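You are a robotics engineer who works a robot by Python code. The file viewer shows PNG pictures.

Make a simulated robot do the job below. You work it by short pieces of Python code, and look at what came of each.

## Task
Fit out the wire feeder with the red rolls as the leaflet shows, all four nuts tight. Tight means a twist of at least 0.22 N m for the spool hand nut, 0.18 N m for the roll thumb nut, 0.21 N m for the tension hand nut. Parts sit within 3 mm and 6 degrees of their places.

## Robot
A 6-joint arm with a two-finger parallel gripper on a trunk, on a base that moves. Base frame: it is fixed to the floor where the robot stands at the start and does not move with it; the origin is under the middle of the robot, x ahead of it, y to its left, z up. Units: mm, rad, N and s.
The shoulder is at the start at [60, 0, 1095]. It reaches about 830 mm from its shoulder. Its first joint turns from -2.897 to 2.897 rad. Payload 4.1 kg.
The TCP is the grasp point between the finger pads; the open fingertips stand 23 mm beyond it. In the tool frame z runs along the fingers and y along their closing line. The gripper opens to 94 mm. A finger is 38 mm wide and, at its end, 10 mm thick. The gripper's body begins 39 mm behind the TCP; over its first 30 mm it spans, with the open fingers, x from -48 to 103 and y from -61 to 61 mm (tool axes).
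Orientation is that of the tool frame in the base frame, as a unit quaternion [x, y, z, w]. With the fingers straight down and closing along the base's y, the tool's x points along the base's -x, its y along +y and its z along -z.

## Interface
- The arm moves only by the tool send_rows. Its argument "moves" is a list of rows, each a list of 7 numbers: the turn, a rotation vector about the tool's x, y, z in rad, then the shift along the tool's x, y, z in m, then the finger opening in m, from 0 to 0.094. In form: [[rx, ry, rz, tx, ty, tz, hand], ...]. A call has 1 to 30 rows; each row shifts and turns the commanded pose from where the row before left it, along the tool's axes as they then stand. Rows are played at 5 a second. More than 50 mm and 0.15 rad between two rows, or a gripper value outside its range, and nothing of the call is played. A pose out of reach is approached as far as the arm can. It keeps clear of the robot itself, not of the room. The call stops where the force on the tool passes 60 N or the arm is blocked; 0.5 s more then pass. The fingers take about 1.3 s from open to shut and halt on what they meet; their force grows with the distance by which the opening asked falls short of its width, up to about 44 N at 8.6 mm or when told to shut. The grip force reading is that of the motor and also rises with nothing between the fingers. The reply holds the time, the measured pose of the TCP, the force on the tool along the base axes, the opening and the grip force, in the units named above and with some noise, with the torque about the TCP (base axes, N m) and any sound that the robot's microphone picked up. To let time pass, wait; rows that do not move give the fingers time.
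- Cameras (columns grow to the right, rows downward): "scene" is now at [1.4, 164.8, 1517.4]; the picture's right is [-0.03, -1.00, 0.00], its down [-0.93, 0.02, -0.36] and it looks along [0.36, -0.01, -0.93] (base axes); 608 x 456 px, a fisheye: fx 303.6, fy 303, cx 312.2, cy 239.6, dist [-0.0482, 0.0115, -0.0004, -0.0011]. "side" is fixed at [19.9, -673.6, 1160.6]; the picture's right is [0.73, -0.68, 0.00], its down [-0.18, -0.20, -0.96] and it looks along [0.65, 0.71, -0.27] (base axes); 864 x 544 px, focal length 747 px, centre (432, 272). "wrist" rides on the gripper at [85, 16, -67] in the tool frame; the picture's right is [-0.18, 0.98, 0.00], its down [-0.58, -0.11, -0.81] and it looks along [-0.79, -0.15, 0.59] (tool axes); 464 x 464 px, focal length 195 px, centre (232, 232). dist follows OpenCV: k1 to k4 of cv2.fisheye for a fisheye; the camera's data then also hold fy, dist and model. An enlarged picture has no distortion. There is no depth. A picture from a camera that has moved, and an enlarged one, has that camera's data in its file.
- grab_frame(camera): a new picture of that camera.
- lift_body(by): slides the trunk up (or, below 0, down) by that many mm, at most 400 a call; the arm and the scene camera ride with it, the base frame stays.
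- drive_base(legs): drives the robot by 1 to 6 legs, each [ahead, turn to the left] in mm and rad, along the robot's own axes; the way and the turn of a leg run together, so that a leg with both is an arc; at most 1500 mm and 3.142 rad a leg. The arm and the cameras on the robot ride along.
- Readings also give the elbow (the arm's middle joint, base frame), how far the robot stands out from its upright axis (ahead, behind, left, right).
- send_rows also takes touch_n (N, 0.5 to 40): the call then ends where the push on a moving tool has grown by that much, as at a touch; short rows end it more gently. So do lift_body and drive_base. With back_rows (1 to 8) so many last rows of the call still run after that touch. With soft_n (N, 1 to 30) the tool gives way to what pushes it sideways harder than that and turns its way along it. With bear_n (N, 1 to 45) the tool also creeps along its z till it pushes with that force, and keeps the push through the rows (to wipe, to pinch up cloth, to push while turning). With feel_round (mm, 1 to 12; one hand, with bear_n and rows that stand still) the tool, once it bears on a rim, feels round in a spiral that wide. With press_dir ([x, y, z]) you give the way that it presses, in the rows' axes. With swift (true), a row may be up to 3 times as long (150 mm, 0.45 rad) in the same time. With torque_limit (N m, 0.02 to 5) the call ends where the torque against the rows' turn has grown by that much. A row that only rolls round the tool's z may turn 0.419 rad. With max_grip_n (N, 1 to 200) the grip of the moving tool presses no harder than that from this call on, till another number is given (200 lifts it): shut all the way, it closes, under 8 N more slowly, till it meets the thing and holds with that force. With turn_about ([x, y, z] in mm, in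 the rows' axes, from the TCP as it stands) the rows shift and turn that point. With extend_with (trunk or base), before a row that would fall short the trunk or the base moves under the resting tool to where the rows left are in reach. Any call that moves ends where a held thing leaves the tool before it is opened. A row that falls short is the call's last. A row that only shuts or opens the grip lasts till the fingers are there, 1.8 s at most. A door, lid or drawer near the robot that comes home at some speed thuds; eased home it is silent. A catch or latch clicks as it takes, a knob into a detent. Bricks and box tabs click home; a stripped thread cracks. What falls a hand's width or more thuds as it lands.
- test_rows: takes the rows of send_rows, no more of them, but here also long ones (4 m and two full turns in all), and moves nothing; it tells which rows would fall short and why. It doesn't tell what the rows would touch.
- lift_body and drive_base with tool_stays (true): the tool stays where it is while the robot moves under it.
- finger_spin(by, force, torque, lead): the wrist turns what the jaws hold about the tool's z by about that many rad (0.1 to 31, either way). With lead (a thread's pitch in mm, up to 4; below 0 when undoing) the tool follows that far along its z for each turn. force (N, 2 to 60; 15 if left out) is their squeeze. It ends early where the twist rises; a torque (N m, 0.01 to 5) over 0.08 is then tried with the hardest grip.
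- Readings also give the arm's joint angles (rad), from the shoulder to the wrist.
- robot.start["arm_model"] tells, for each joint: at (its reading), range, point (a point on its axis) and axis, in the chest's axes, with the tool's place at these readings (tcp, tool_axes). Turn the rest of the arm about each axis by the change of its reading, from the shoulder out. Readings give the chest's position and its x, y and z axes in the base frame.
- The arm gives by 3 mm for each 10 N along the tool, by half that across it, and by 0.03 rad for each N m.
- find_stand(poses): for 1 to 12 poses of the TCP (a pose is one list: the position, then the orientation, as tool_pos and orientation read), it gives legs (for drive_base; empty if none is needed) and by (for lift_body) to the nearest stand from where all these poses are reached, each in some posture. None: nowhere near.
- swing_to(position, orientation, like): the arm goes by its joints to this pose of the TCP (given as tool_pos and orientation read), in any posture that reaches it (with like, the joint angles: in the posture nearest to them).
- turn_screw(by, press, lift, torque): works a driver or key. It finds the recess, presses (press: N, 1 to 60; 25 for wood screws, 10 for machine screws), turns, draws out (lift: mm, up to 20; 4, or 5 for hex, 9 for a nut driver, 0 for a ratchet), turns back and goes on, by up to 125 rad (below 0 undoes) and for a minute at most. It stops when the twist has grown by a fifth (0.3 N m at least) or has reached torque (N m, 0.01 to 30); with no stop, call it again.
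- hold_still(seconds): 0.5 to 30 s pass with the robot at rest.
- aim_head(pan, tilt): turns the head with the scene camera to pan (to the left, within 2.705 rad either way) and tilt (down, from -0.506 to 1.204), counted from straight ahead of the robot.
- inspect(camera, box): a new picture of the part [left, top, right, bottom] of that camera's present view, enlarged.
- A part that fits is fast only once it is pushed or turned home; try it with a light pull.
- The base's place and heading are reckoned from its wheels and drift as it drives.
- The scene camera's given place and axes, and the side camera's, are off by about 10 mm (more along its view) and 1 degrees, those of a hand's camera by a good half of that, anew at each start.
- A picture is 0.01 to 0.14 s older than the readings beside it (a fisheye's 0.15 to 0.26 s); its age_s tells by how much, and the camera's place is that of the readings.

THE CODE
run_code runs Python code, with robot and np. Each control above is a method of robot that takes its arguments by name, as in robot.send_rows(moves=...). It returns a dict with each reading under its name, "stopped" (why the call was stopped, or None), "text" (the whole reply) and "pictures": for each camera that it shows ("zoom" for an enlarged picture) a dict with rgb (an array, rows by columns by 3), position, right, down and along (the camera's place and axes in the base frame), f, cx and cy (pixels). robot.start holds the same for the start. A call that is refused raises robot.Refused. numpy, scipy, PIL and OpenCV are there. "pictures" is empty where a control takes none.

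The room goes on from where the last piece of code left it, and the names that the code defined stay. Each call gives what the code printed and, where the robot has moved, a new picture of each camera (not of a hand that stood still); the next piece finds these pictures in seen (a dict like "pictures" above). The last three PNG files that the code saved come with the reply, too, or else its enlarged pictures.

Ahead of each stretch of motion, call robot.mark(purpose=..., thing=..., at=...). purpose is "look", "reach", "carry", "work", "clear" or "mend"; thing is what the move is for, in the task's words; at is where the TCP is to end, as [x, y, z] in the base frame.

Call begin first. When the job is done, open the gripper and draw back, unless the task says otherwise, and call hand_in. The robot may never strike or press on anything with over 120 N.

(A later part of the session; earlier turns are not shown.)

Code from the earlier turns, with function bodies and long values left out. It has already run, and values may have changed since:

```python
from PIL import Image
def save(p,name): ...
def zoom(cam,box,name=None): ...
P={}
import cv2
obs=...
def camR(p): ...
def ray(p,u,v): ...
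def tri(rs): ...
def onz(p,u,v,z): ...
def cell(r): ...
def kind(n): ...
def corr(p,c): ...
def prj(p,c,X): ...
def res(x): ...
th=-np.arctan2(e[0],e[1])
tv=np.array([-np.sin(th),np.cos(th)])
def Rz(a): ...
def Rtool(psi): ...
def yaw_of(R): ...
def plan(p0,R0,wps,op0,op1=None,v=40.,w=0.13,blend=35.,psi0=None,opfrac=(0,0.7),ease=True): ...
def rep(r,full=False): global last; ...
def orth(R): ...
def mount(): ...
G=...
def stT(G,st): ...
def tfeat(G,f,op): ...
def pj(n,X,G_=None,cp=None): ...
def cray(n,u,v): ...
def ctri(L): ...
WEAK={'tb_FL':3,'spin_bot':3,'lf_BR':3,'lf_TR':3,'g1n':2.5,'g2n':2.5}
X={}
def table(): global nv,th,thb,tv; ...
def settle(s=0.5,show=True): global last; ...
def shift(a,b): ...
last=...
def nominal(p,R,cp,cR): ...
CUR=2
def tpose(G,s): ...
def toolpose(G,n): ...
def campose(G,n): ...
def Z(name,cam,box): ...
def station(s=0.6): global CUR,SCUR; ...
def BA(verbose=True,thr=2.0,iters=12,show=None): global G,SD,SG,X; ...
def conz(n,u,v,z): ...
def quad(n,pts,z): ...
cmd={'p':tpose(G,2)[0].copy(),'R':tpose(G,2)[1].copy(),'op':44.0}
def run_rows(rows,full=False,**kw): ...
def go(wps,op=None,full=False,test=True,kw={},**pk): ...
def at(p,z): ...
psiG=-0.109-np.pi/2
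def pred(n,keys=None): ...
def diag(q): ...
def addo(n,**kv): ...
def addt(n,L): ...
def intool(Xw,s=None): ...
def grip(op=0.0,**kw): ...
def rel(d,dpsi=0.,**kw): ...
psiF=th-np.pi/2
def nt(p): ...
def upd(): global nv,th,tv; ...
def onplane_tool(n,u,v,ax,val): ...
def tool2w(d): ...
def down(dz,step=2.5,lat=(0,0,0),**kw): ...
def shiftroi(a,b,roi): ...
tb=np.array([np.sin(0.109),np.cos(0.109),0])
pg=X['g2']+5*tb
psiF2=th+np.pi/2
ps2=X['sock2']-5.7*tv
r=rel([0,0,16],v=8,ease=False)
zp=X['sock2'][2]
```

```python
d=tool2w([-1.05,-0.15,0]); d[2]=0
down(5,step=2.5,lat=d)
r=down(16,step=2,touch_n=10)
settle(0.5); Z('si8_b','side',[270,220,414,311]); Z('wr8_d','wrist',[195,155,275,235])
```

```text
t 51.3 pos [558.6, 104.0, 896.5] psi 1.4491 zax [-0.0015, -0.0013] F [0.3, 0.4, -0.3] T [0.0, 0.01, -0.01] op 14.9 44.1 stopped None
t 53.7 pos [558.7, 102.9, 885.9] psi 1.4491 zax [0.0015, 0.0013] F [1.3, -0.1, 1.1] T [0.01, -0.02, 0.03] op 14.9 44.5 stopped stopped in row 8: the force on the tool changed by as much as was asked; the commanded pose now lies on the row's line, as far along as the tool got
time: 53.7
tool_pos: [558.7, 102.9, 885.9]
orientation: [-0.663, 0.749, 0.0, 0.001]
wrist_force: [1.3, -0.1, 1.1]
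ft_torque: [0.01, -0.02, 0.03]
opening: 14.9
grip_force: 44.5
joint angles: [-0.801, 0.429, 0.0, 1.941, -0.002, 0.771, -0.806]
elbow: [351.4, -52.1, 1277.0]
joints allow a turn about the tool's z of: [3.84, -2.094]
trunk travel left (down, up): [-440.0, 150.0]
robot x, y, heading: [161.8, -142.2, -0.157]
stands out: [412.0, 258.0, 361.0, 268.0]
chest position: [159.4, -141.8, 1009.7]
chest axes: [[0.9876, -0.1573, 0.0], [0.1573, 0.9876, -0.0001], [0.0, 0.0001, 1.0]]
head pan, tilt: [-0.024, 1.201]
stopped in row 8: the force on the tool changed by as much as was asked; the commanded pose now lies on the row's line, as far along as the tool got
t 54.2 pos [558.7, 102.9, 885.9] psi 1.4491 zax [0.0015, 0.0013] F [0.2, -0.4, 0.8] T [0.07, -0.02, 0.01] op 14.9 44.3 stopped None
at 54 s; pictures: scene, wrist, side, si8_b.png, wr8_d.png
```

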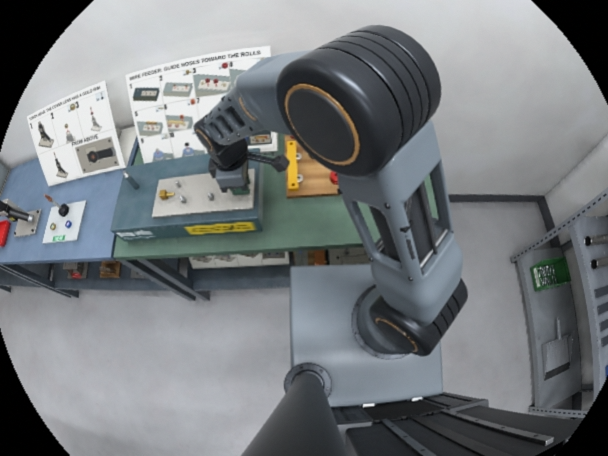

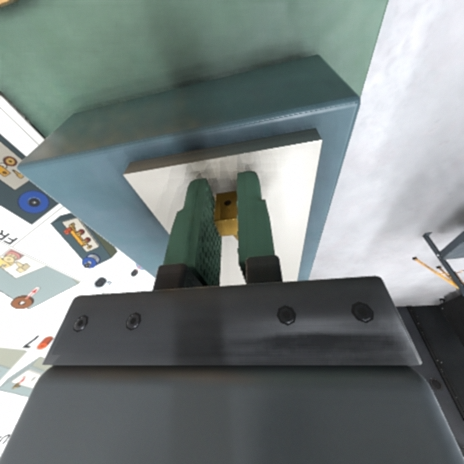

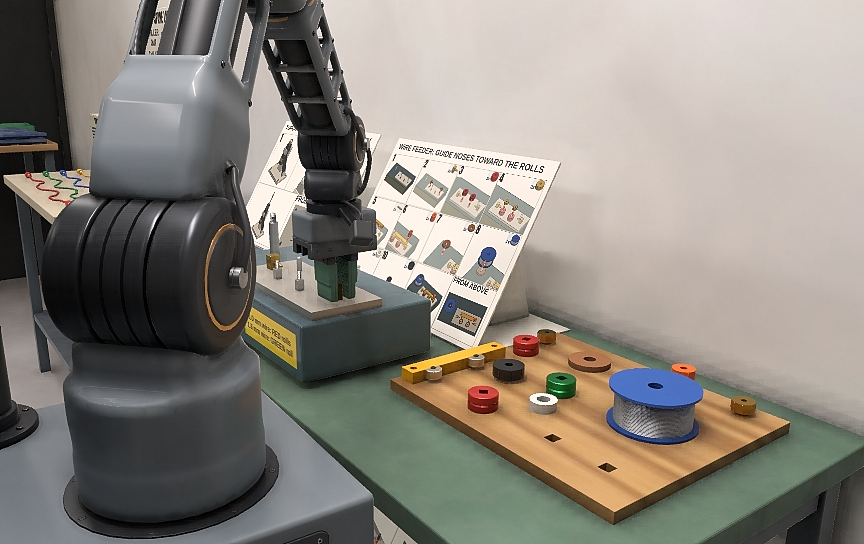

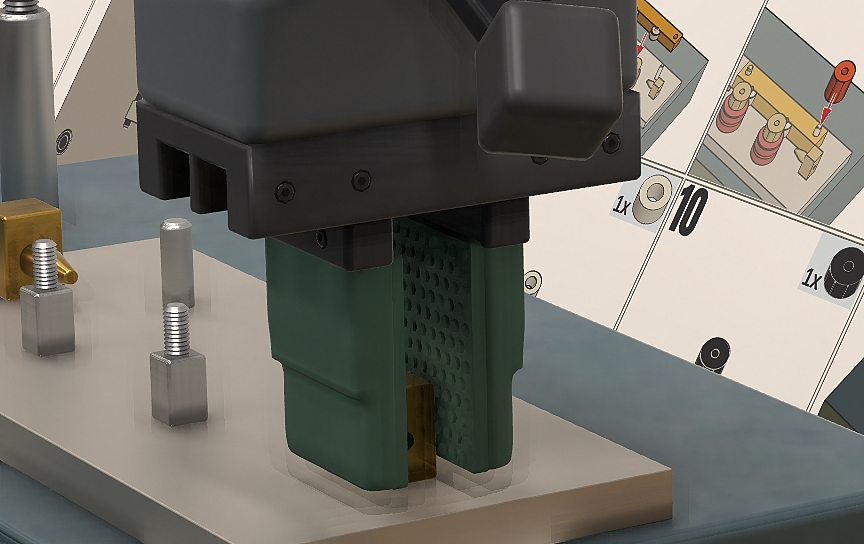

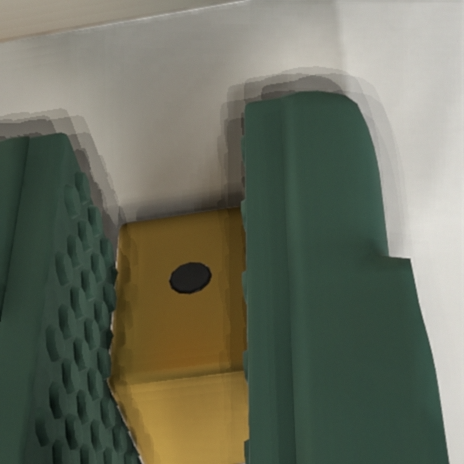

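```python
cmd['p'][2]=885.6
zr=X['redA'][2]
quad('si_b1',[(562.5,355.5),(618,360),(617,382),(560.5,378)],zr); quad('sc2_b1',[(384,441),(402,454.5),(385,470.5),(367,456)],zr); quad('wr1_a',[(113,92),(124,104),(106,121),(95,108)],zr)
quad('si_b2',[(208,102.5),(252,111),(230,124.5),(188,115)],zr); quad('sc2_b1',[(118.5,162.5),(143,157),(148,175.5),(123.5,181.5)],zr)
for L in ([(402.5,487),(420.5,497.5),(459.5,491)],[(274,420),(290,429),(326.5,423)]):
    Q=np.array([conz('si_f1',u,v,zp) for u,v in L]); print([nt(q) for q in Q])
def crop(n,box,k,name,marks=()):
    im=Image.fromarray(np.asarray(P[n]['rgb']).astype(np.uint8)).crop(box); im=im.resize((im.width*k,im.height*k),Image.BICUBIC); a=np.array(im)
    for u,v in marks: cv2.drawMarker(a,(int(round((u-box[0])*k-.5)),int(round((v-box[1])*k-.5))),(0,255,0),cv2.MARKER_CROSS,7,1)
    Image.fromarray(a).save(name)
def sqpts(c,a,s,z): return [at(c,z)+Rz(a)@np.array([i*s/2,j*s/2,0]) for i,j in((1,1),(1,-1),(-1,-1),(-1,1))]
m=[]
for k in('sh1_top','sh2_top'):
    for z in (zp,zp+15): m+=[pj('si_f1',q) for q in sqpts(X[k],th,10,z)]
crop('si_f1',(260,300,480,510),4,'a.png',m)
m=[]
for k in('sh1_top','sh2_top'):
    for z in (zp,zp+15): m+=[pj('sc2_f2',q)-(0.55,1.6) for q in sqpts(X[k],th,10,z)]
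crop('sc2_f2',(40,290,310,390),4,'b.png',m)
crop('si_b1',(480,320,700,510),4,'c.png')
```

```text
si_b1 centre [ 597.37 -127.92  793.99] sides [10.81 10.16 10.86 10.44] ang [0.646 0.728 0.672 0.722] mean 0.692175
sc2_b1 centre [ 597.31 -128.1   793.99] sides [10.03 10.91 10.32 10.57] ang [0.646 0.635 0.612 0.607] mean 0.6249
wr1_a centre [ 597.18 -127.73  793.99] sides [10.4  10.55 11.12 10.11] ang [0.768 0.768 0.726 0.699] mean 0.740125
si_b2 centre [768.71 -48.58 793.99] sides [10.94 10.91 10.75 10.1 ] ang [0.306 0.215 0.232 0.23 ] mean 0.2454
sc2_b1 centre [768.73 -48.72 793.99] sides [11.57 11.01 11.59 11.27] ang [0.096 0.042 0.119 0.042] mean 0.074925
[array([521.06, 247.66, 856.81]), array([520.74, 237.77, 856.81]), array([530.42, 237.41, 856.81])]
[array([520.52, 316.35, 856.81]), array([520.35, 306.88, 856.81]), array([529.85, 306.81, 856.81])]
at 54 s; pictures: a.png, b.png, c.png
```

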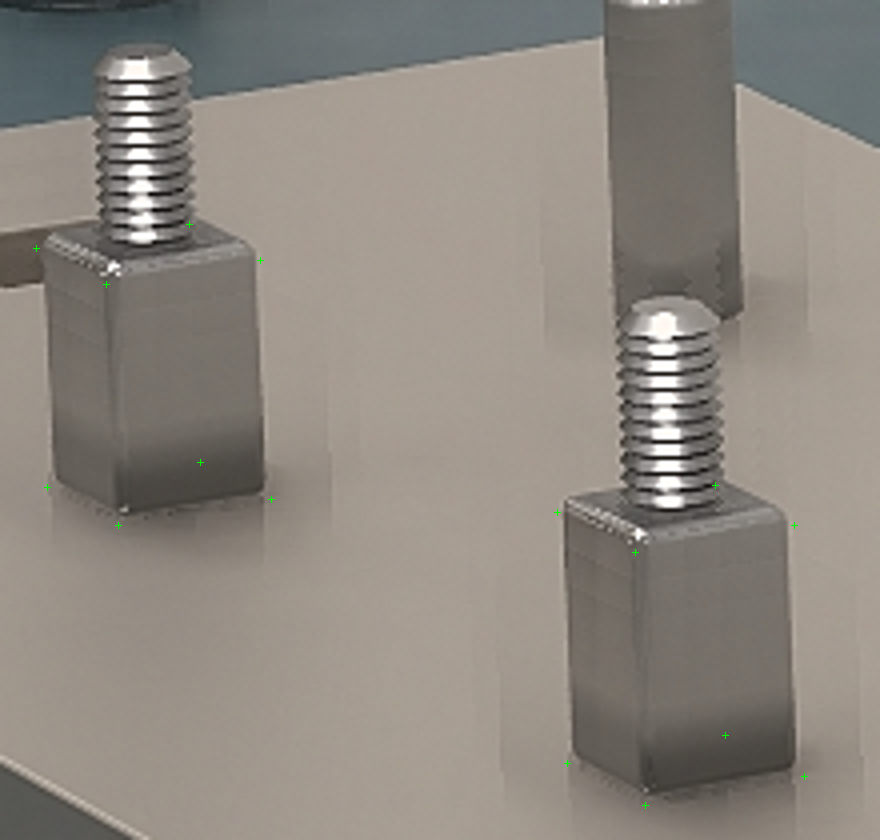

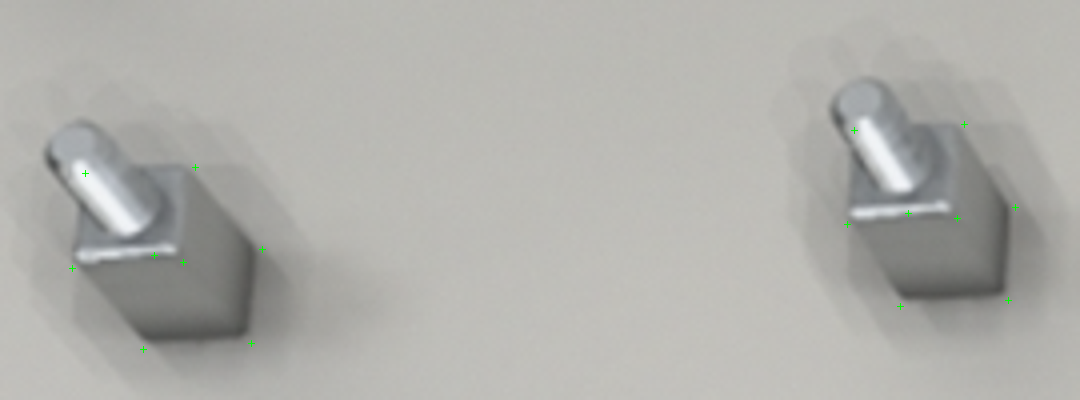

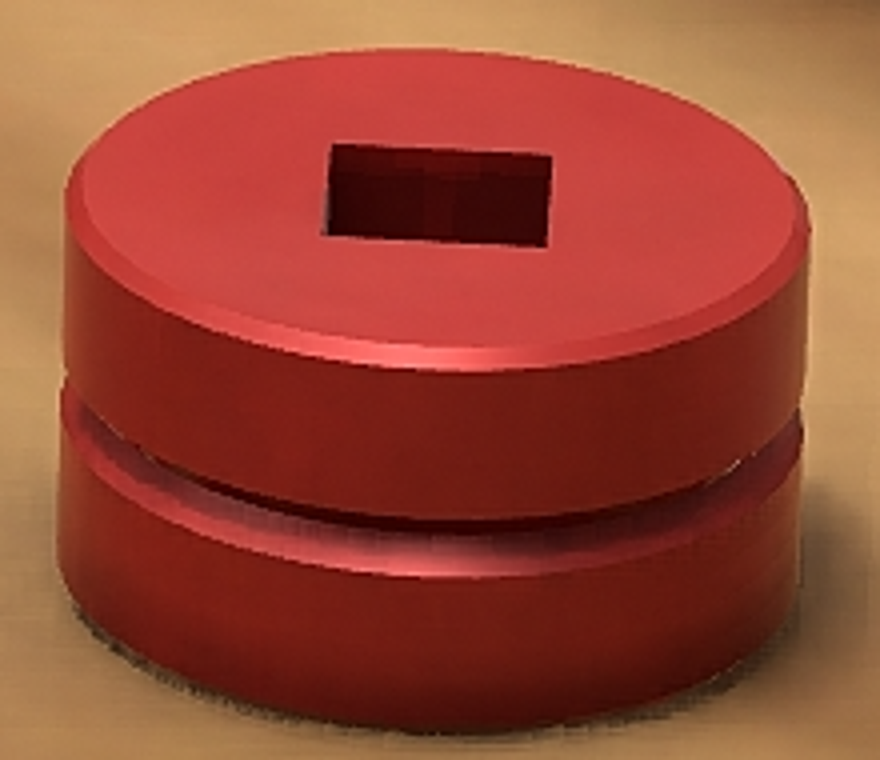

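```python
station()
Z('si9_w','side',[255,90,415,270]); Z('si9_l1','side',[490,135,634,226]); Z('si9_l2','side',[440,270,584,361]); pred('si9_l1'); pred('si9_l2')
```

```text
t 54.8 pos [558.7, 102.9, 885.9] psi 1.4491 zax [0.0015, 0.0013] F [-1.5, -1.0, 0.1] T [0.03, 0.0, -0.03] op 14.9 44.0 stopped None
station 9 [559.58 102.87 884.77] psi 1.4495 [ 0.0015 -0.    ] chest [159.4, -141.8, 1009.8]
si9_l1 lf_TR (423.4,159.4)
si9_l2 arm_h2 (327.4,452.7); redB (518.9,412.4); nutA (639.8,371.9); bd_BL (703.0,373.8); lf_BR (203.4,470.0)
at 55 s; pictures: scene, wrist, side, si9_w.png, si9_l1.png, si9_l2.png
```

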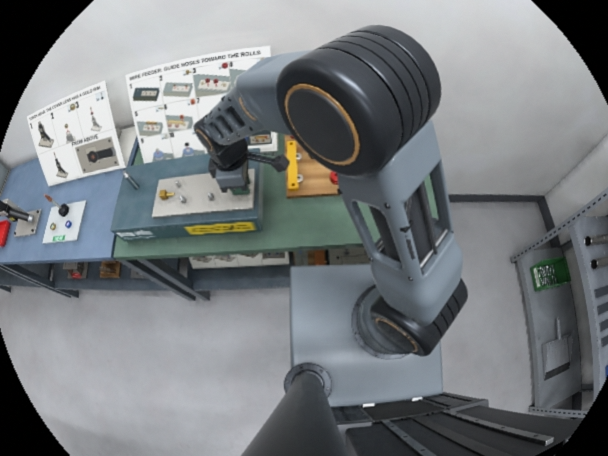

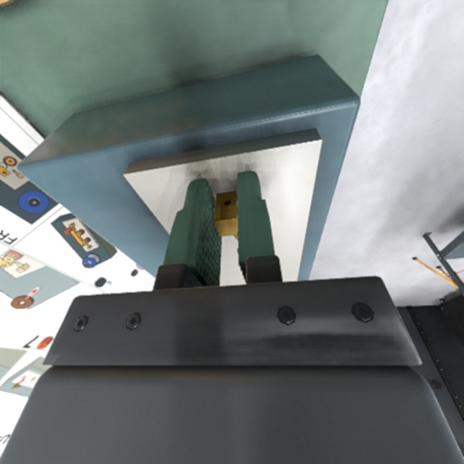

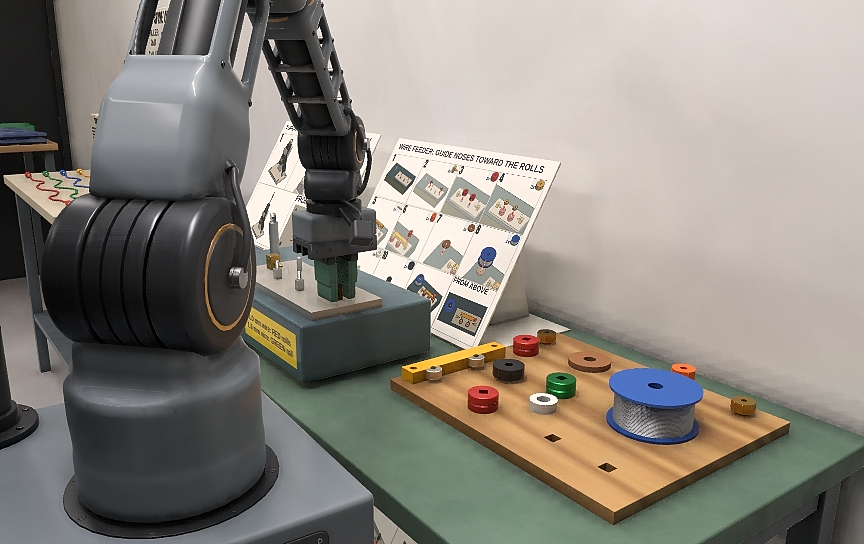

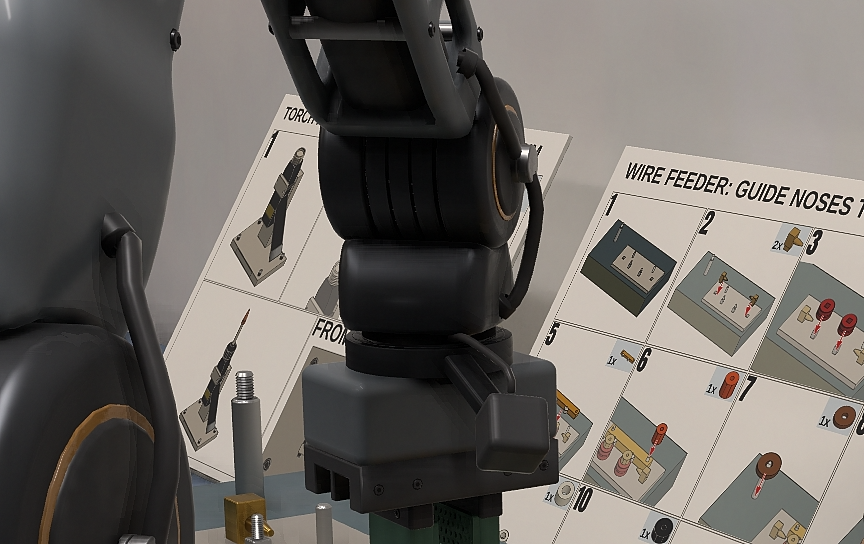

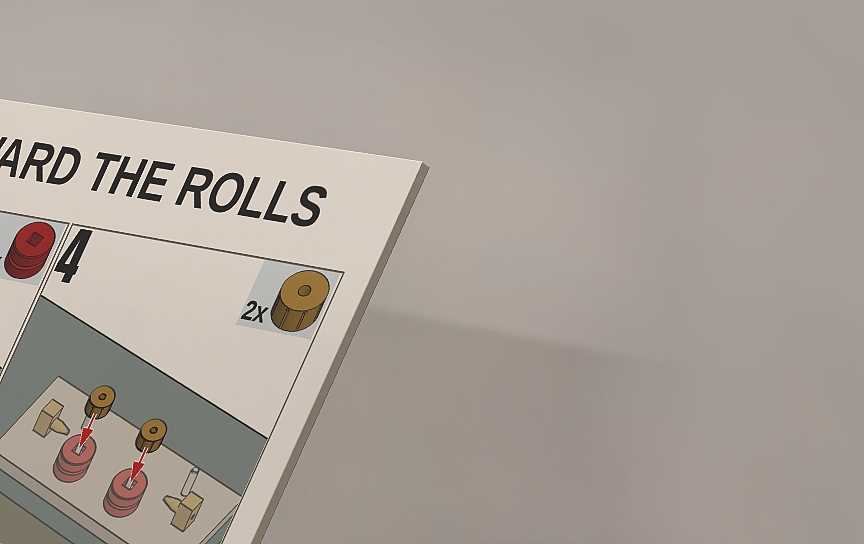

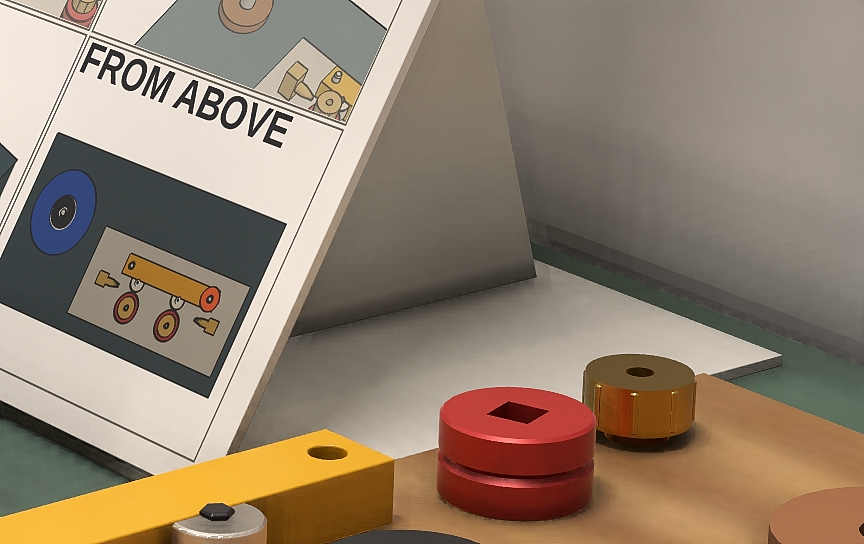

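```python
robot.mark(purpose='clear',thing='second wire guide',at=list(at(cmd['p'],935)))
grip(24)
robot.mark(purpose='reach',thing='first red roll',at=list(at(X['redA'],802)))
pa=X['redA']
go([(at(cmd['p'],935),cmd['psi']),(at(pa*0.75+cmd['p']*0.25,915),0.85),(at(pa,860),0.68),(at(pa,802.5),0.68)],op=50,v=40,blend=30,opfrac=(0.2,0.7))
station()
Z('wr10_a','wrist',[165,140,305,280]); pred('wr10_a'); Z('sc10_l','scene',[230,40,340,200]); pred('sc10_l'); Z('si10_a','side',[400,290,580,430]); pred('si10_a')
```

```text
t 55.6 pos [558.6, 103.1, 885.8] psi 1.4491 zax [0.0015, 0.0013] F [0.0, 0.0, 0.4] T [-0.05, 0.0, 0.0] op 23.7 0.1 stopped None
t 58.2 pos [597.5, -128.3, 800.9] psi 0.6834 zax [0.0007, -0.0019] F [0.1, -0.1, -0.1] T [-0.01, 0.02, -0.01] op 50.1 0.0 stopped None
t 58.8 pos [598.3, -128.9, 803.1] psi 0.6834 zax [0.0026, -0.0012] F [0.0, 0.0, 0.5] T [0.02, 0.0, -0.03] op 50.1 0.1 stopped None
station 10 [ 598.6  -128.82  801.99] psi 0.6823 [ 0.0021 -0.0017] chest [159.5, -141.8, 1009.8]
wr10_a redA (219.7,261.9)
sc10_l sh2_top (89.0,581.1); stud_top (156.0,527.9); pl_BR (230.3,511.3); sock2 (189.6,573.9); arm_h1 (349.0,562.8); arm_h2 (341.4,434.8); redA (478.4,532.5); redB (354.2,390.6); nutA (340.0,352.4); orange (565.6,314.1); black (415.8,458.4); green (493.9,434.0); white (519.2,482.2); brown (437.8,362.8); g1 (592.1,511.5); bd_FL (330.1,597.4); bd_BL (316.9,331.1); lf_TR (257.6,47.7); lf_BR (299.1,451.8); ('rs', 1, -2) (541.0,476.8); ('rs', 1, -1) (527.6,490.8); ('rs', 1, 1) (494.0,525.9); ('rs', 1, 2) (479.8,540.7); ('fs', 1, 1) (461.5,541.2); ('fs', -1, 1) (442.0,527.4); ('pc', 1, -1) (513.1,533.5); ('pc', 1, 1) (476.1,572.6); ('pc', -1, -1) (479.4,510.1); ('pc', -1, 1) (442.2,548.4)
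si10_a pl_BR (12.5,33.0); arm_h1 (135.1,303.6); arm_h2 (449.4,216.5); redA (405.9,395.3); redB (573.9,190.3); nutA (652.5,164.0); black (505.4,289.6); green (710.4,341.8); white (640.0,424.0); brown (819.5,268.2); g1 (680.0,503.2); bd_FL (44.9,347.8); bd_BL (693.6,165.3); lf_BR (368.8,227.8); ('rs', 1, -2) (549.7,258.1); ('rs', 1, -1) (486.4,254.4); ('rs', 1, 1) (333.9,245.7); ('rs', 1, 2) (271.8,242.2); ('fs', 1, -1) (552.3,287.7); ('fs', -1, -1) (553.9,261.8); ('pc', 1, -1) (494.5,474.7); ('pc', 1, 1) (317.2,462.8); ('pc', -1, -1) (499.7,420.1); ('pc', -1, 1) (329.5,409.1)
at 59 s; pictures: scene, wrist, side, wr10_a.png, sc10_l.png, si10_a.png
```

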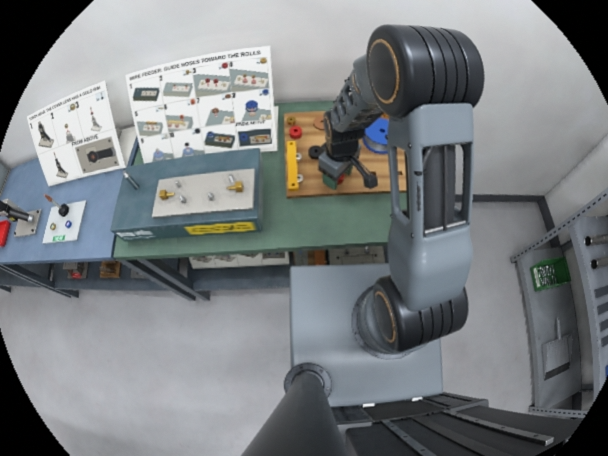

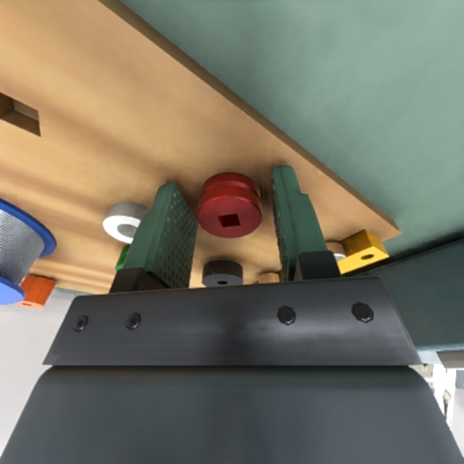

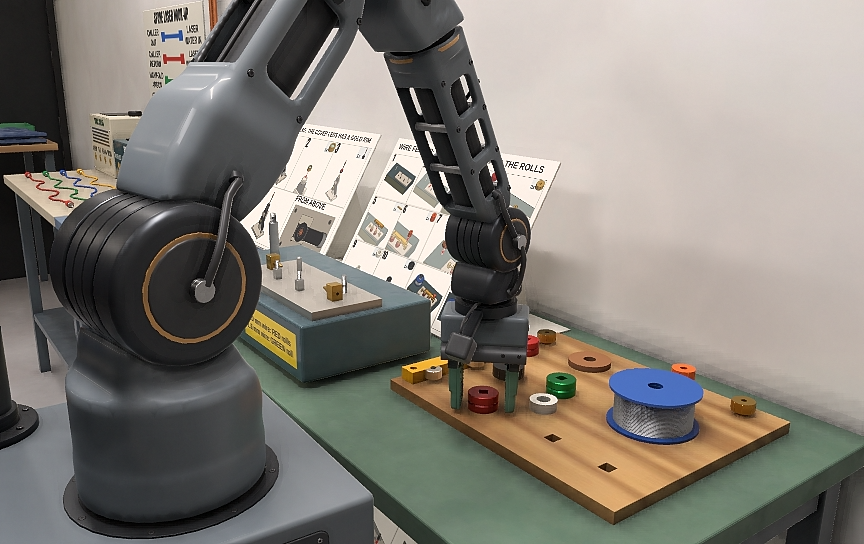

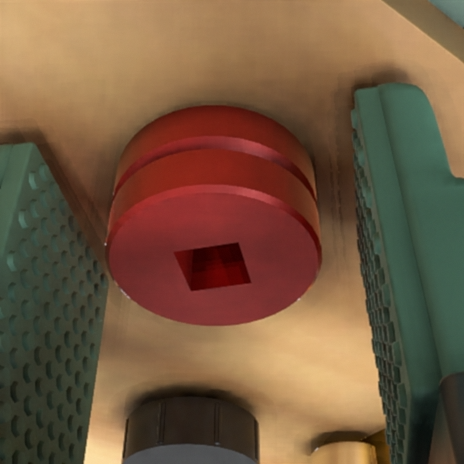

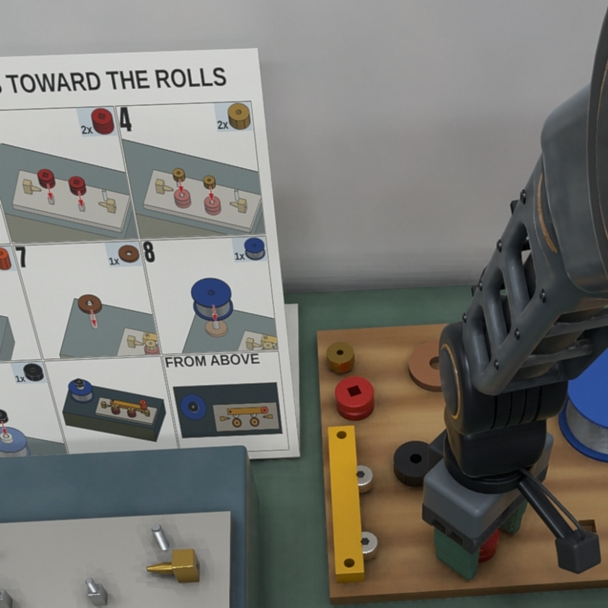

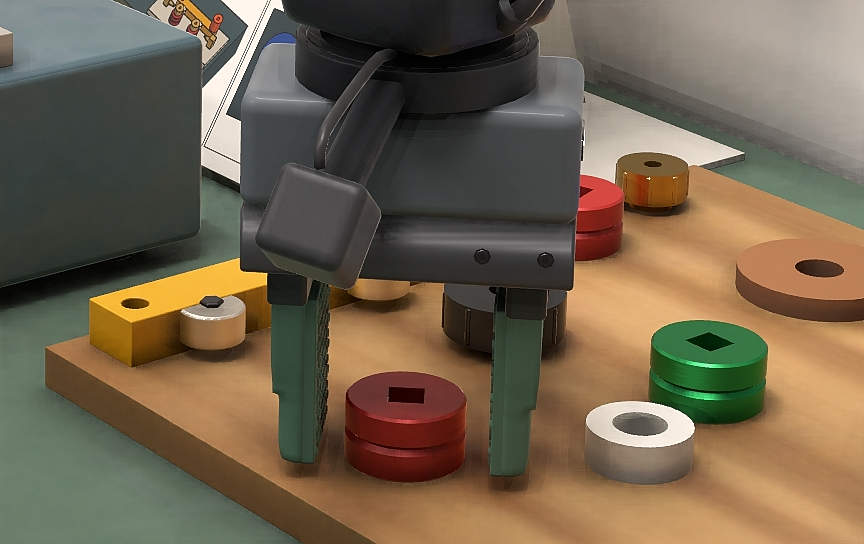

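```python
addo('wr10_a',redA=diag([(173.5,252),(238,242),(251.5,282),(190.5,290.5)]))
addt('si10_a',[(('rs',1,-2),545.5,260),(('rs',1,-1),482,256.5)])
obs['lf_TR']=[('sc_l',508,98),('si9_l1',422,161),('sc10_l',258.5,47.5)]; WEAK['lf_TR']=1.5
obs['lf_BRc']=[('sc_l',470,420),('sc10_l',300,457),('sc2_b1',23,303.5)]; WEAK['lf_BRc']=2
BA(show=['T10']); upd(); print('redA in tool',intool(X['redA'])); print(nt(X['lf_TR']),nt(X['lf_BRc']),nt(X['lf_BR']),nt(X['nutA']),nt(X['redB']))
grip(0)
station()
Z('wr11_c','wrist',[190,165,270,245]); Z('wr11_a','wrist',[165,140,305,280])
```

```text
it 4 rms 0.6362130054428109 219
T10 [-0.8985, 0.5047, -0.4366, -0.0001, -0.0, -0.0] +- [0.4311, 0.3753, 0.3673, 0.0012, 0.0012, 0.0012]
cam in tool [ 80.49  18.28 -60.71]
('spin_top', 'sc_f1') [0.1, 1.4] 2.1
('spin_top', 'sc2_f1') [-0.4, -1.2] 2.0
('g1', 'sc_b2') [-0.8, 1.2] 2.2
('g2', 'wr2_a') [1.3, 0.4] 2.0
('bd_FL', 'sc_b1') [2.1, -0.2] 3.3
th -0.1213 tool [ 597.7  -128.31  801.56] psi 0.6823 zax [ 0.0021 -0.0018] cmd [ 597.27 -127.91  802.5 ] 0.6800
redA in tool [-0.0277  0.3998  7.4796]
[ 870.6    97.26 1025.54] [714.24  98.   773.08] [719.77  98.27 773.62] [819.42  55.98 790.14] [769.08  44.47 794.1 ]
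t 59.7 pos [598.3, -128.9, 803.1] psi 0.6834 zax [0.0026, -0.0012] F [-0.4, -0.7, -0.4] T [0.0, -0.02, 0.0] op 34.7 44.0 stopped None
t 60.3 pos [598.3, -128.9, 803.1] psi 0.6834 zax [0.0026, -0.0012] F [-0.7, -0.5, 0.3] T [0.01, -0.01, -0.01] op 34.7 44.1 stopped None
station 11 [ 598.61 -128.77  802.  ] psi 0.6823 [ 0.0023 -0.0018] chest [159.4, -141.8, 1009.8]
at 60 s; pictures: scene, wrist, side, wr11_c.png, wr11_a.png
```

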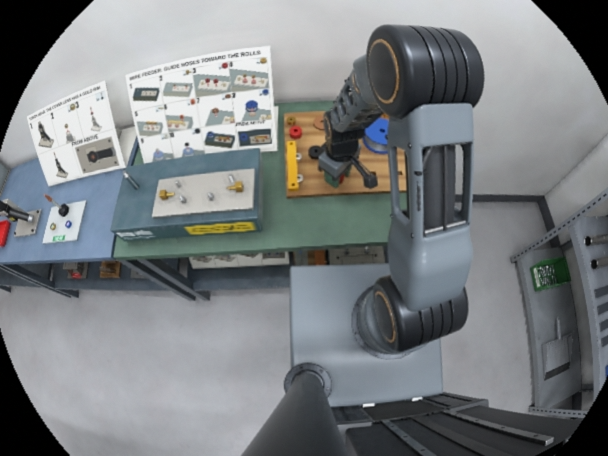

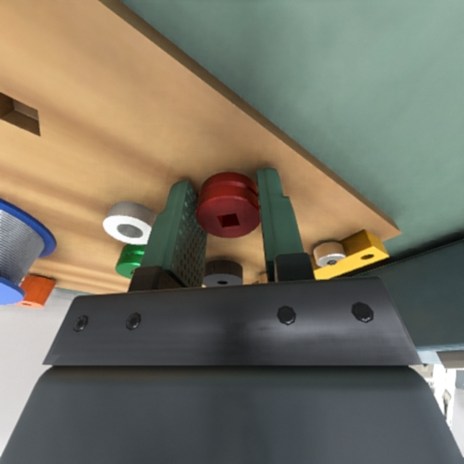

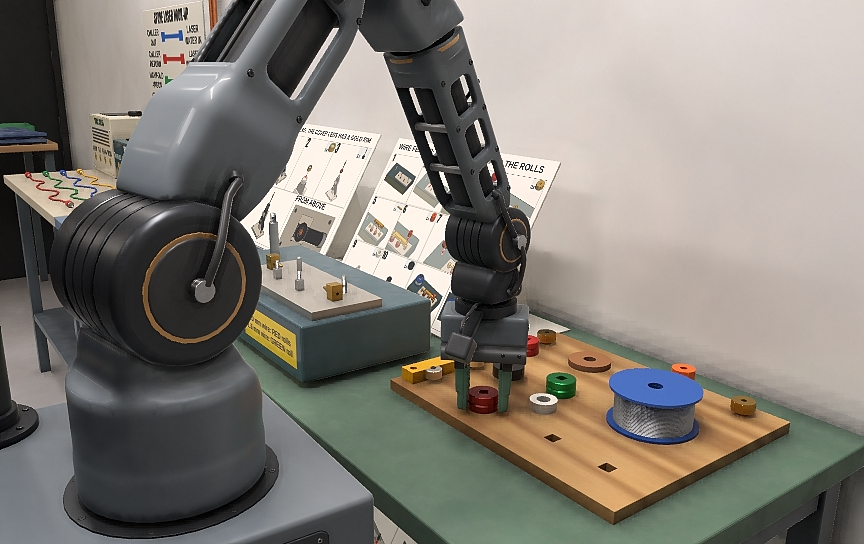

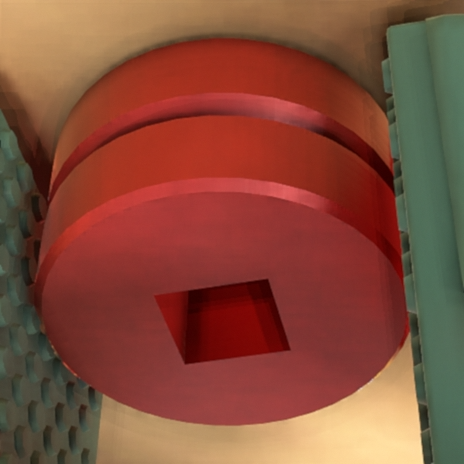

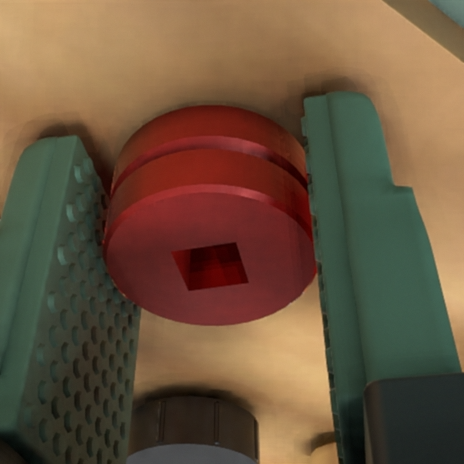

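```python
def tquad(n,pts,z):
    Q=np.array([onplane_tool(n,u,v,2,z) for u,v in pts]); e=np.roll(Q,-1,0)-Q; a=np.arctan2(e[:,1],e[:,0]); a=(a+np.pi/4)%(np.pi/2)-np.pi/4; am=np.angle(np.exp(4j*a).mean())/4
    print(n,'tool centre',Q.mean(0).round(2),'sides',np.linalg.norm(e,axis=1).round(2),'ang',a.round(3),'mean %.4f'%am); return Q.mean(0),am
cA,aA=tquad('wr11_c',[(153.5,295),(268.5,279),(291,350),(185,364.5)],7.5)
# a turn of +a about the tool's z is a turn of -a about the world's z: hole angle in the world = psi - a
psiR=th+np.pi/2+aA; print(psiR)
tgt=X['sh1_top']-Rtool(psiR)@np.array([cA[0],cA[1],0])
robot.mark(purpose='carry',thing='first red roll',at=list(at(tgt,884.5)))
go([(at(cmd['p'],880),cmd['psi']),(at(cmd['p']*0.65+tgt*0.35,945),1.0),(at(tgt,948),psiR),(at(tgt,917),psiR)],v=40,blend=35)
station()
Z('wr12_b','wrist',[110,40,370,300]); pred('wr12_b'); Z('wr12_c','wrist',[185,150,275,240]); pred('wr12_c'); Z('si12_a','side',[225,195,369,286]); pred('si12_a')
```

```text
wr11_c tool centre [-0.16  0.02  7.5 ] sides [10.73 10.57 10.69 10.72] ang [-0.017 -0.03  -0.031 -0.035] mean -0.0281
1.421418971040313
t 63.8 pos [558.4, 243.7, 916.7] psi 1.4179 zax [0.003, 0.0026] F [0.2, 0.1, -1.6] T [0.0, 0.02, 0.0] op 34.7 43.9 stopped None
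t 64.4 pos [558.6, 243.5, 916.9] psi 1.4179 zax [0.003, 0.0026] F [-0.4, 0.0, -1.8] T [-0.01, 0.03, -0.03] op 34.7 44.3 stopped None
station 12 [559.06 243.39 916.86] psi 1.4191 [0.0038 0.0026] chest [159.5, -141.6, 1009.8]
wr12_b pin_top (125.3,310.5); sh1_top (216.1,267.3); pl_FL (303.8,336.4); pl_BL (133.3,357.9); tb_FL (351.0,354.1); spin_bot (179.8,395.4); sock1 (206.1,315.3)
wr12_c sh1_top (237.8,205.4); sock1 (208.7,344.0)
si12_a spin_top (287.5,109.6); pin_top (445.4,372.9); sh1_top (312.7,392.2); sh2_top (444.8,455.9); stud_top (713.0,482.6); pl_FL (59.6,444.0); pl_BL (436.7,386.2); spin_bot (300.1,372.6); sock1 (293.1,440.7); ('rs', 1, -2) (502.9,60.5); ('rs', 1, -1) (433.3,67.8); ('rs', 1, 1) (258.4,86.3); ('rs', 1, 2) (184.2,94.1); ('fs', 1, 1) (189.3,146.0); ('fs', -1, 1) (156.9,131.3); ('pc', 1, -1) (418.9,358.9); ('pc', 1, 1) (275.0,379.6); ('pc', -1, -1) (354.8,326.9); ('pc', -1, 1) (213.7,346.4)
at 64 s; pictures: scene, wrist, side, wr12_b.png, wr12_c.png, si12_a.png
```

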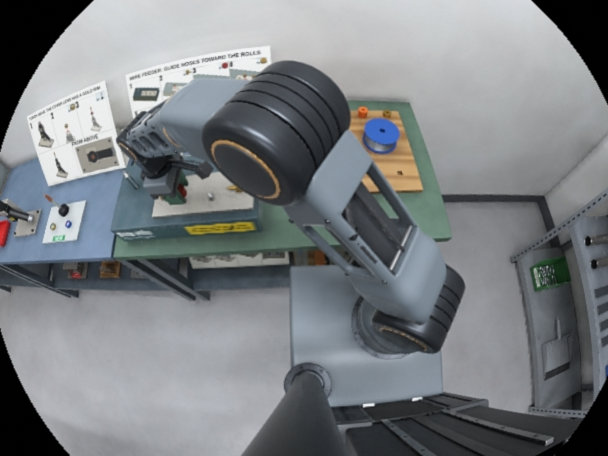

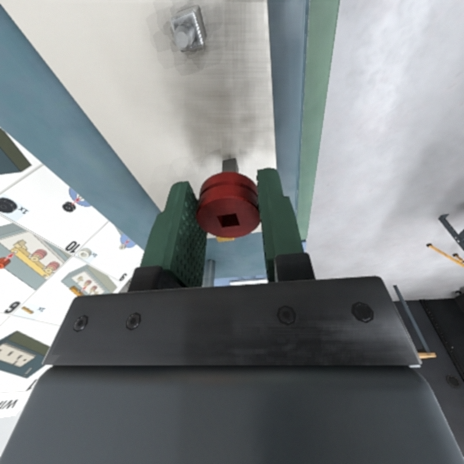

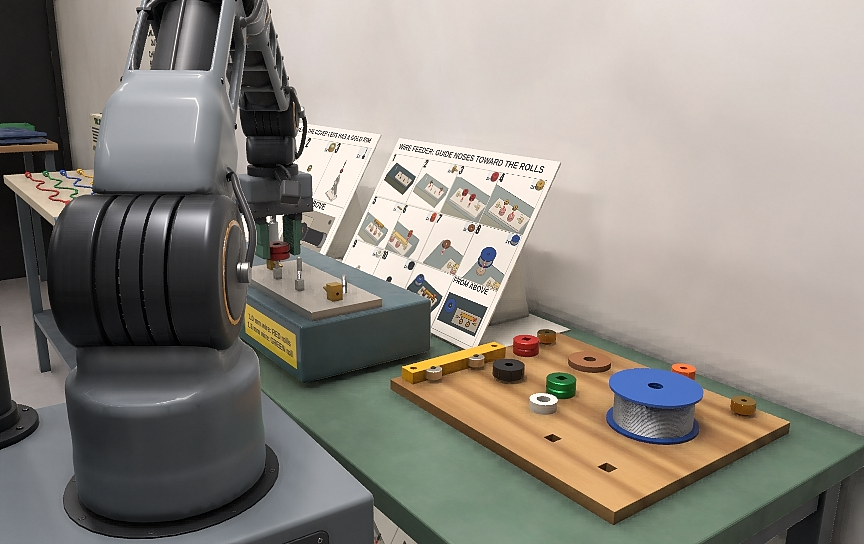

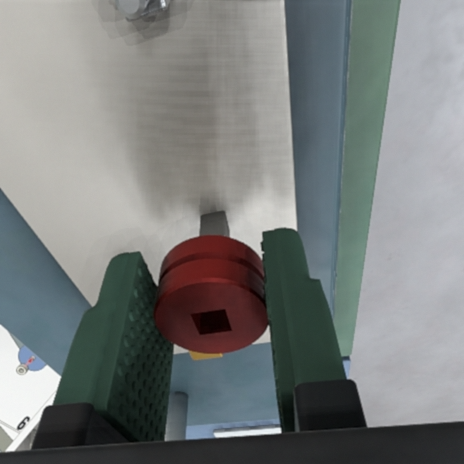

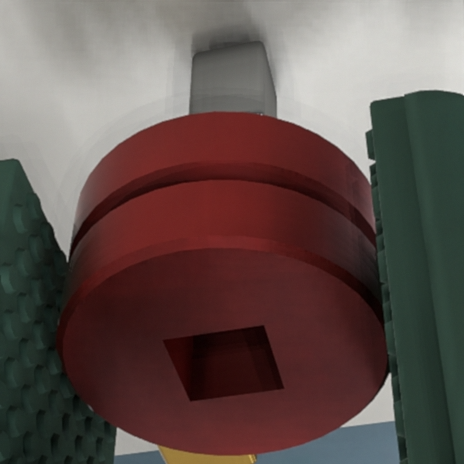

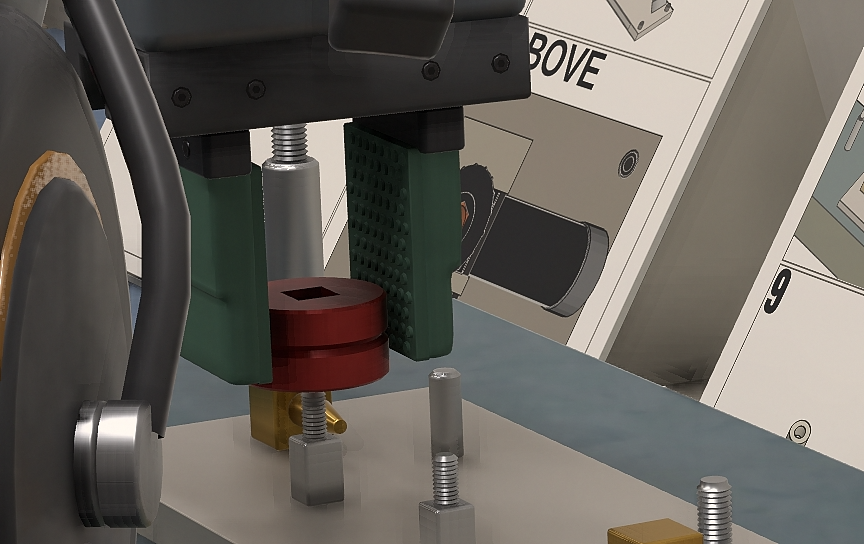

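```python
Z('wr12_d','wrist',[145,0,225,80]); pred('wr12_d')
addt('si12_a',[(('rs',1,2),181.5,97),(('rs',1,1),256,89.5),(('rs',1,-1),431,70.5),(('rs',1,-2),501,63)])
tquad('wr12_c',[(162.5,340),(263.5,325),(284,388.5),(190,401)],7.5)
```

```text
wr12_d sh2_top (226.4,217.4)
wr12_c tool centre [-0.14 -0.02  7.5 ] sides [10.64 10.64 10.64 10.59] ang [-0.03  -0.034 -0.025 -0.033] mean -0.0304
at 64 s; pictures: wr12_d.png
```

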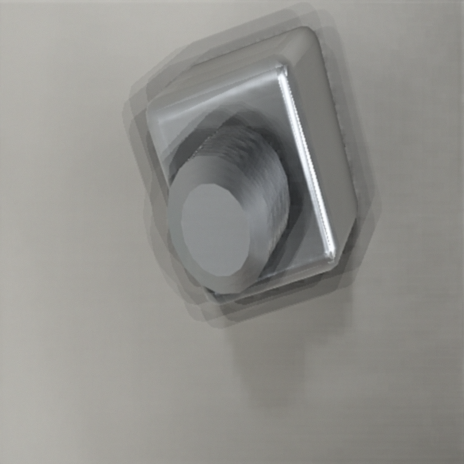

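```python
addo('wr12_d',sh2_top=(215.5,229.5))
BA(show=['T12']); upd(); zp=X['sock2'][2]
print('sh1 in tool',intool(X['sh1_top']),intool(at(X['sh1_top'],873)),intool(at(X['sh1_top'],zp)))
for uv in [(192,53),(263,41)]: print(intool(conz('wr12_c',*uv,zp)))
print([nt(conz('wr12_d',u,v,873.0)) for u,v in [(146,107),(287,65),(334,262)]],nt(X['sh2_top']))
print('roll hole side',intool(conz('si12_a',311.5,293,tpose(G,CUR)[0][2]-7.5)))
m=[pj('wr12_c',q) for z in (zp,873) for q in sqpts(X['sh1_top'],th,10,z)]; crop('wr12_c',(160,20,320,140),5,'a.png',m)
```

```text
it 4 rms 0.6288949709313298 224
T12 [-0.5329, -0.1059, -0.4572, 0.0, -0.0002, -0.0001] +- [0.3771, 0.412, 0.2946, 0.0012, 0.0011, 0.0012]
cam in tool [ 80.5   18.31 -60.72]
('spin_top', 'sc_f1') [0.1, 1.4] 2.1
('spin_top', 'sc2_f1') [-0.4, -1.2] 2.0
('pl_BR', 'sc_f2') [0.8, 1.1] 2.0
('g1', 'sc_b2') [-0.8, 1.2] 2.2
('g2', 'wr2_a') [1.3, 0.4] 2.0
('bd_FL', 'sc_b1') [2.1, -0.2] 3.3
th -0.1216 tool [558.52 243.28 916.4 ] psi 1.4190 zax [0.004  0.0026] cmd [558.23 244.06 917.  ] 1.4214
sh1 in tool [-0.8524  0.3515 32.2081] [-0.8166  0.3914 43.4065] [-0.7653  0.4485 59.4359]
[ 3.6716 -4.6136 59.4397]
[ 3.6412  5.0851 59.4053]
[array([529.27, 235.31, 873.  ]), array([520.04, 235.64, 873.  ]), array([520.27, 244.65, 873.  ])] [524.85 240.07 884.22]
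roll hole side [ 0.3688 -0.0719  7.4992]
at 64 s; pictures: a.png
```

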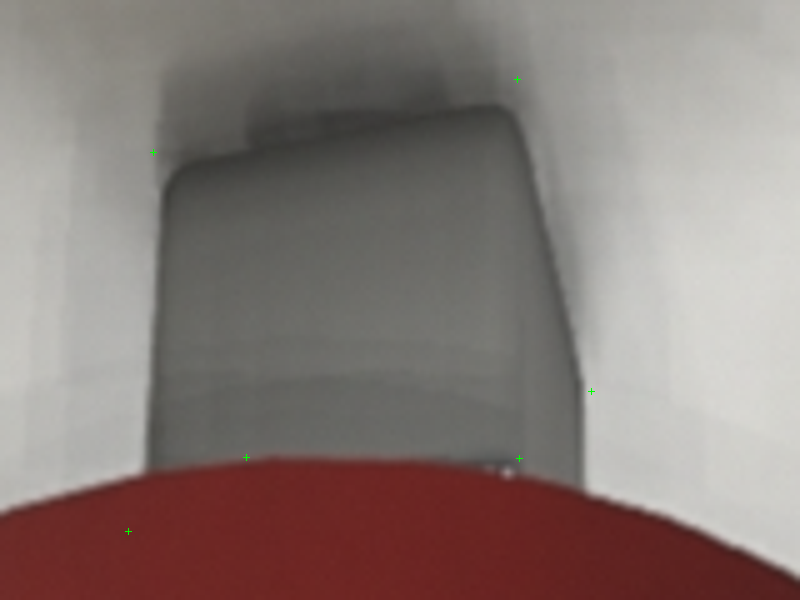

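```python
d=tool2w([-0.7,0.3,0]); d[2]=0
down(12,step=4,lat=d)
r=down(26,step=2,touch_n=9)
settle(0.5); Z('si12_b','side',[225,195,369,286])
```

```text
t 65.5 pos [558.5, 244.1, 902.8] psi 1.4179 zax [0.0028, -0.0002] F [-1.0, -0.3, -1.0] T [0.02, 0.01, -0.02] op 34.7 43.8 stopped None
t 68.6 pos [557.6, 243.7, 883.4] psi 1.4179 zax [0.0028, -0.0002] F [-0.4, 0.1, 0.1] T [0.0, 0.01, -0.02] op 34.7 43.9 stopped stopped in row 13: the force on the tool changed by as much as was asked; the commanded pose now lies on the row's line, as far along as the tool got
time: 68.6
tool_pos: [557.6, 243.7, 883.4]
orientation: [-0.651, 0.759, -0.001, 0.001]
wrist_force: [-0.4, 0.1, 0.1]
ft_torque: [0.0, 0.01, -0.02]
opening: 34.7
grip_force: 43.9
joint angles: [-1.021, 0.681, 0.0, 1.515, -0.003, 0.942, -0.553]
elbow: [367.4, 19.0, 1230.3]
joints allow a turn about the tool's z of: [3.491, -2.443]
trunk travel left (down, up): [-440.0, 150.0]
robot x, y, heading: [161.8, -142.2, -0.158]
stands out: [384.0, 258.0, 498.0, 268.0]
chest position: [159.5, -141.7, 1009.7]
chest axes: [[0.9876, -0.1573, 0.0], [0.1573, 0.9876, -0.0001], [0.0, 0.0001, 1.0]]
head pan, tilt: [-0.024, 1.201]
stopped in row 13: the force on the tool changed by as much as was asked; the commanded pose now lies on the row's line, as far along as the tool got
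t 69.2 pos [557.6, 243.7, 883.4] psi 1.4179 zax [0.0028, -0.0002] F [-0.7, -1.3, 0.2] T [-0.01, 0.02, -0.04] op 34.7 43.9 stopped None
at 69 s; pictures: scene, wrist, side, si12_b.png
```

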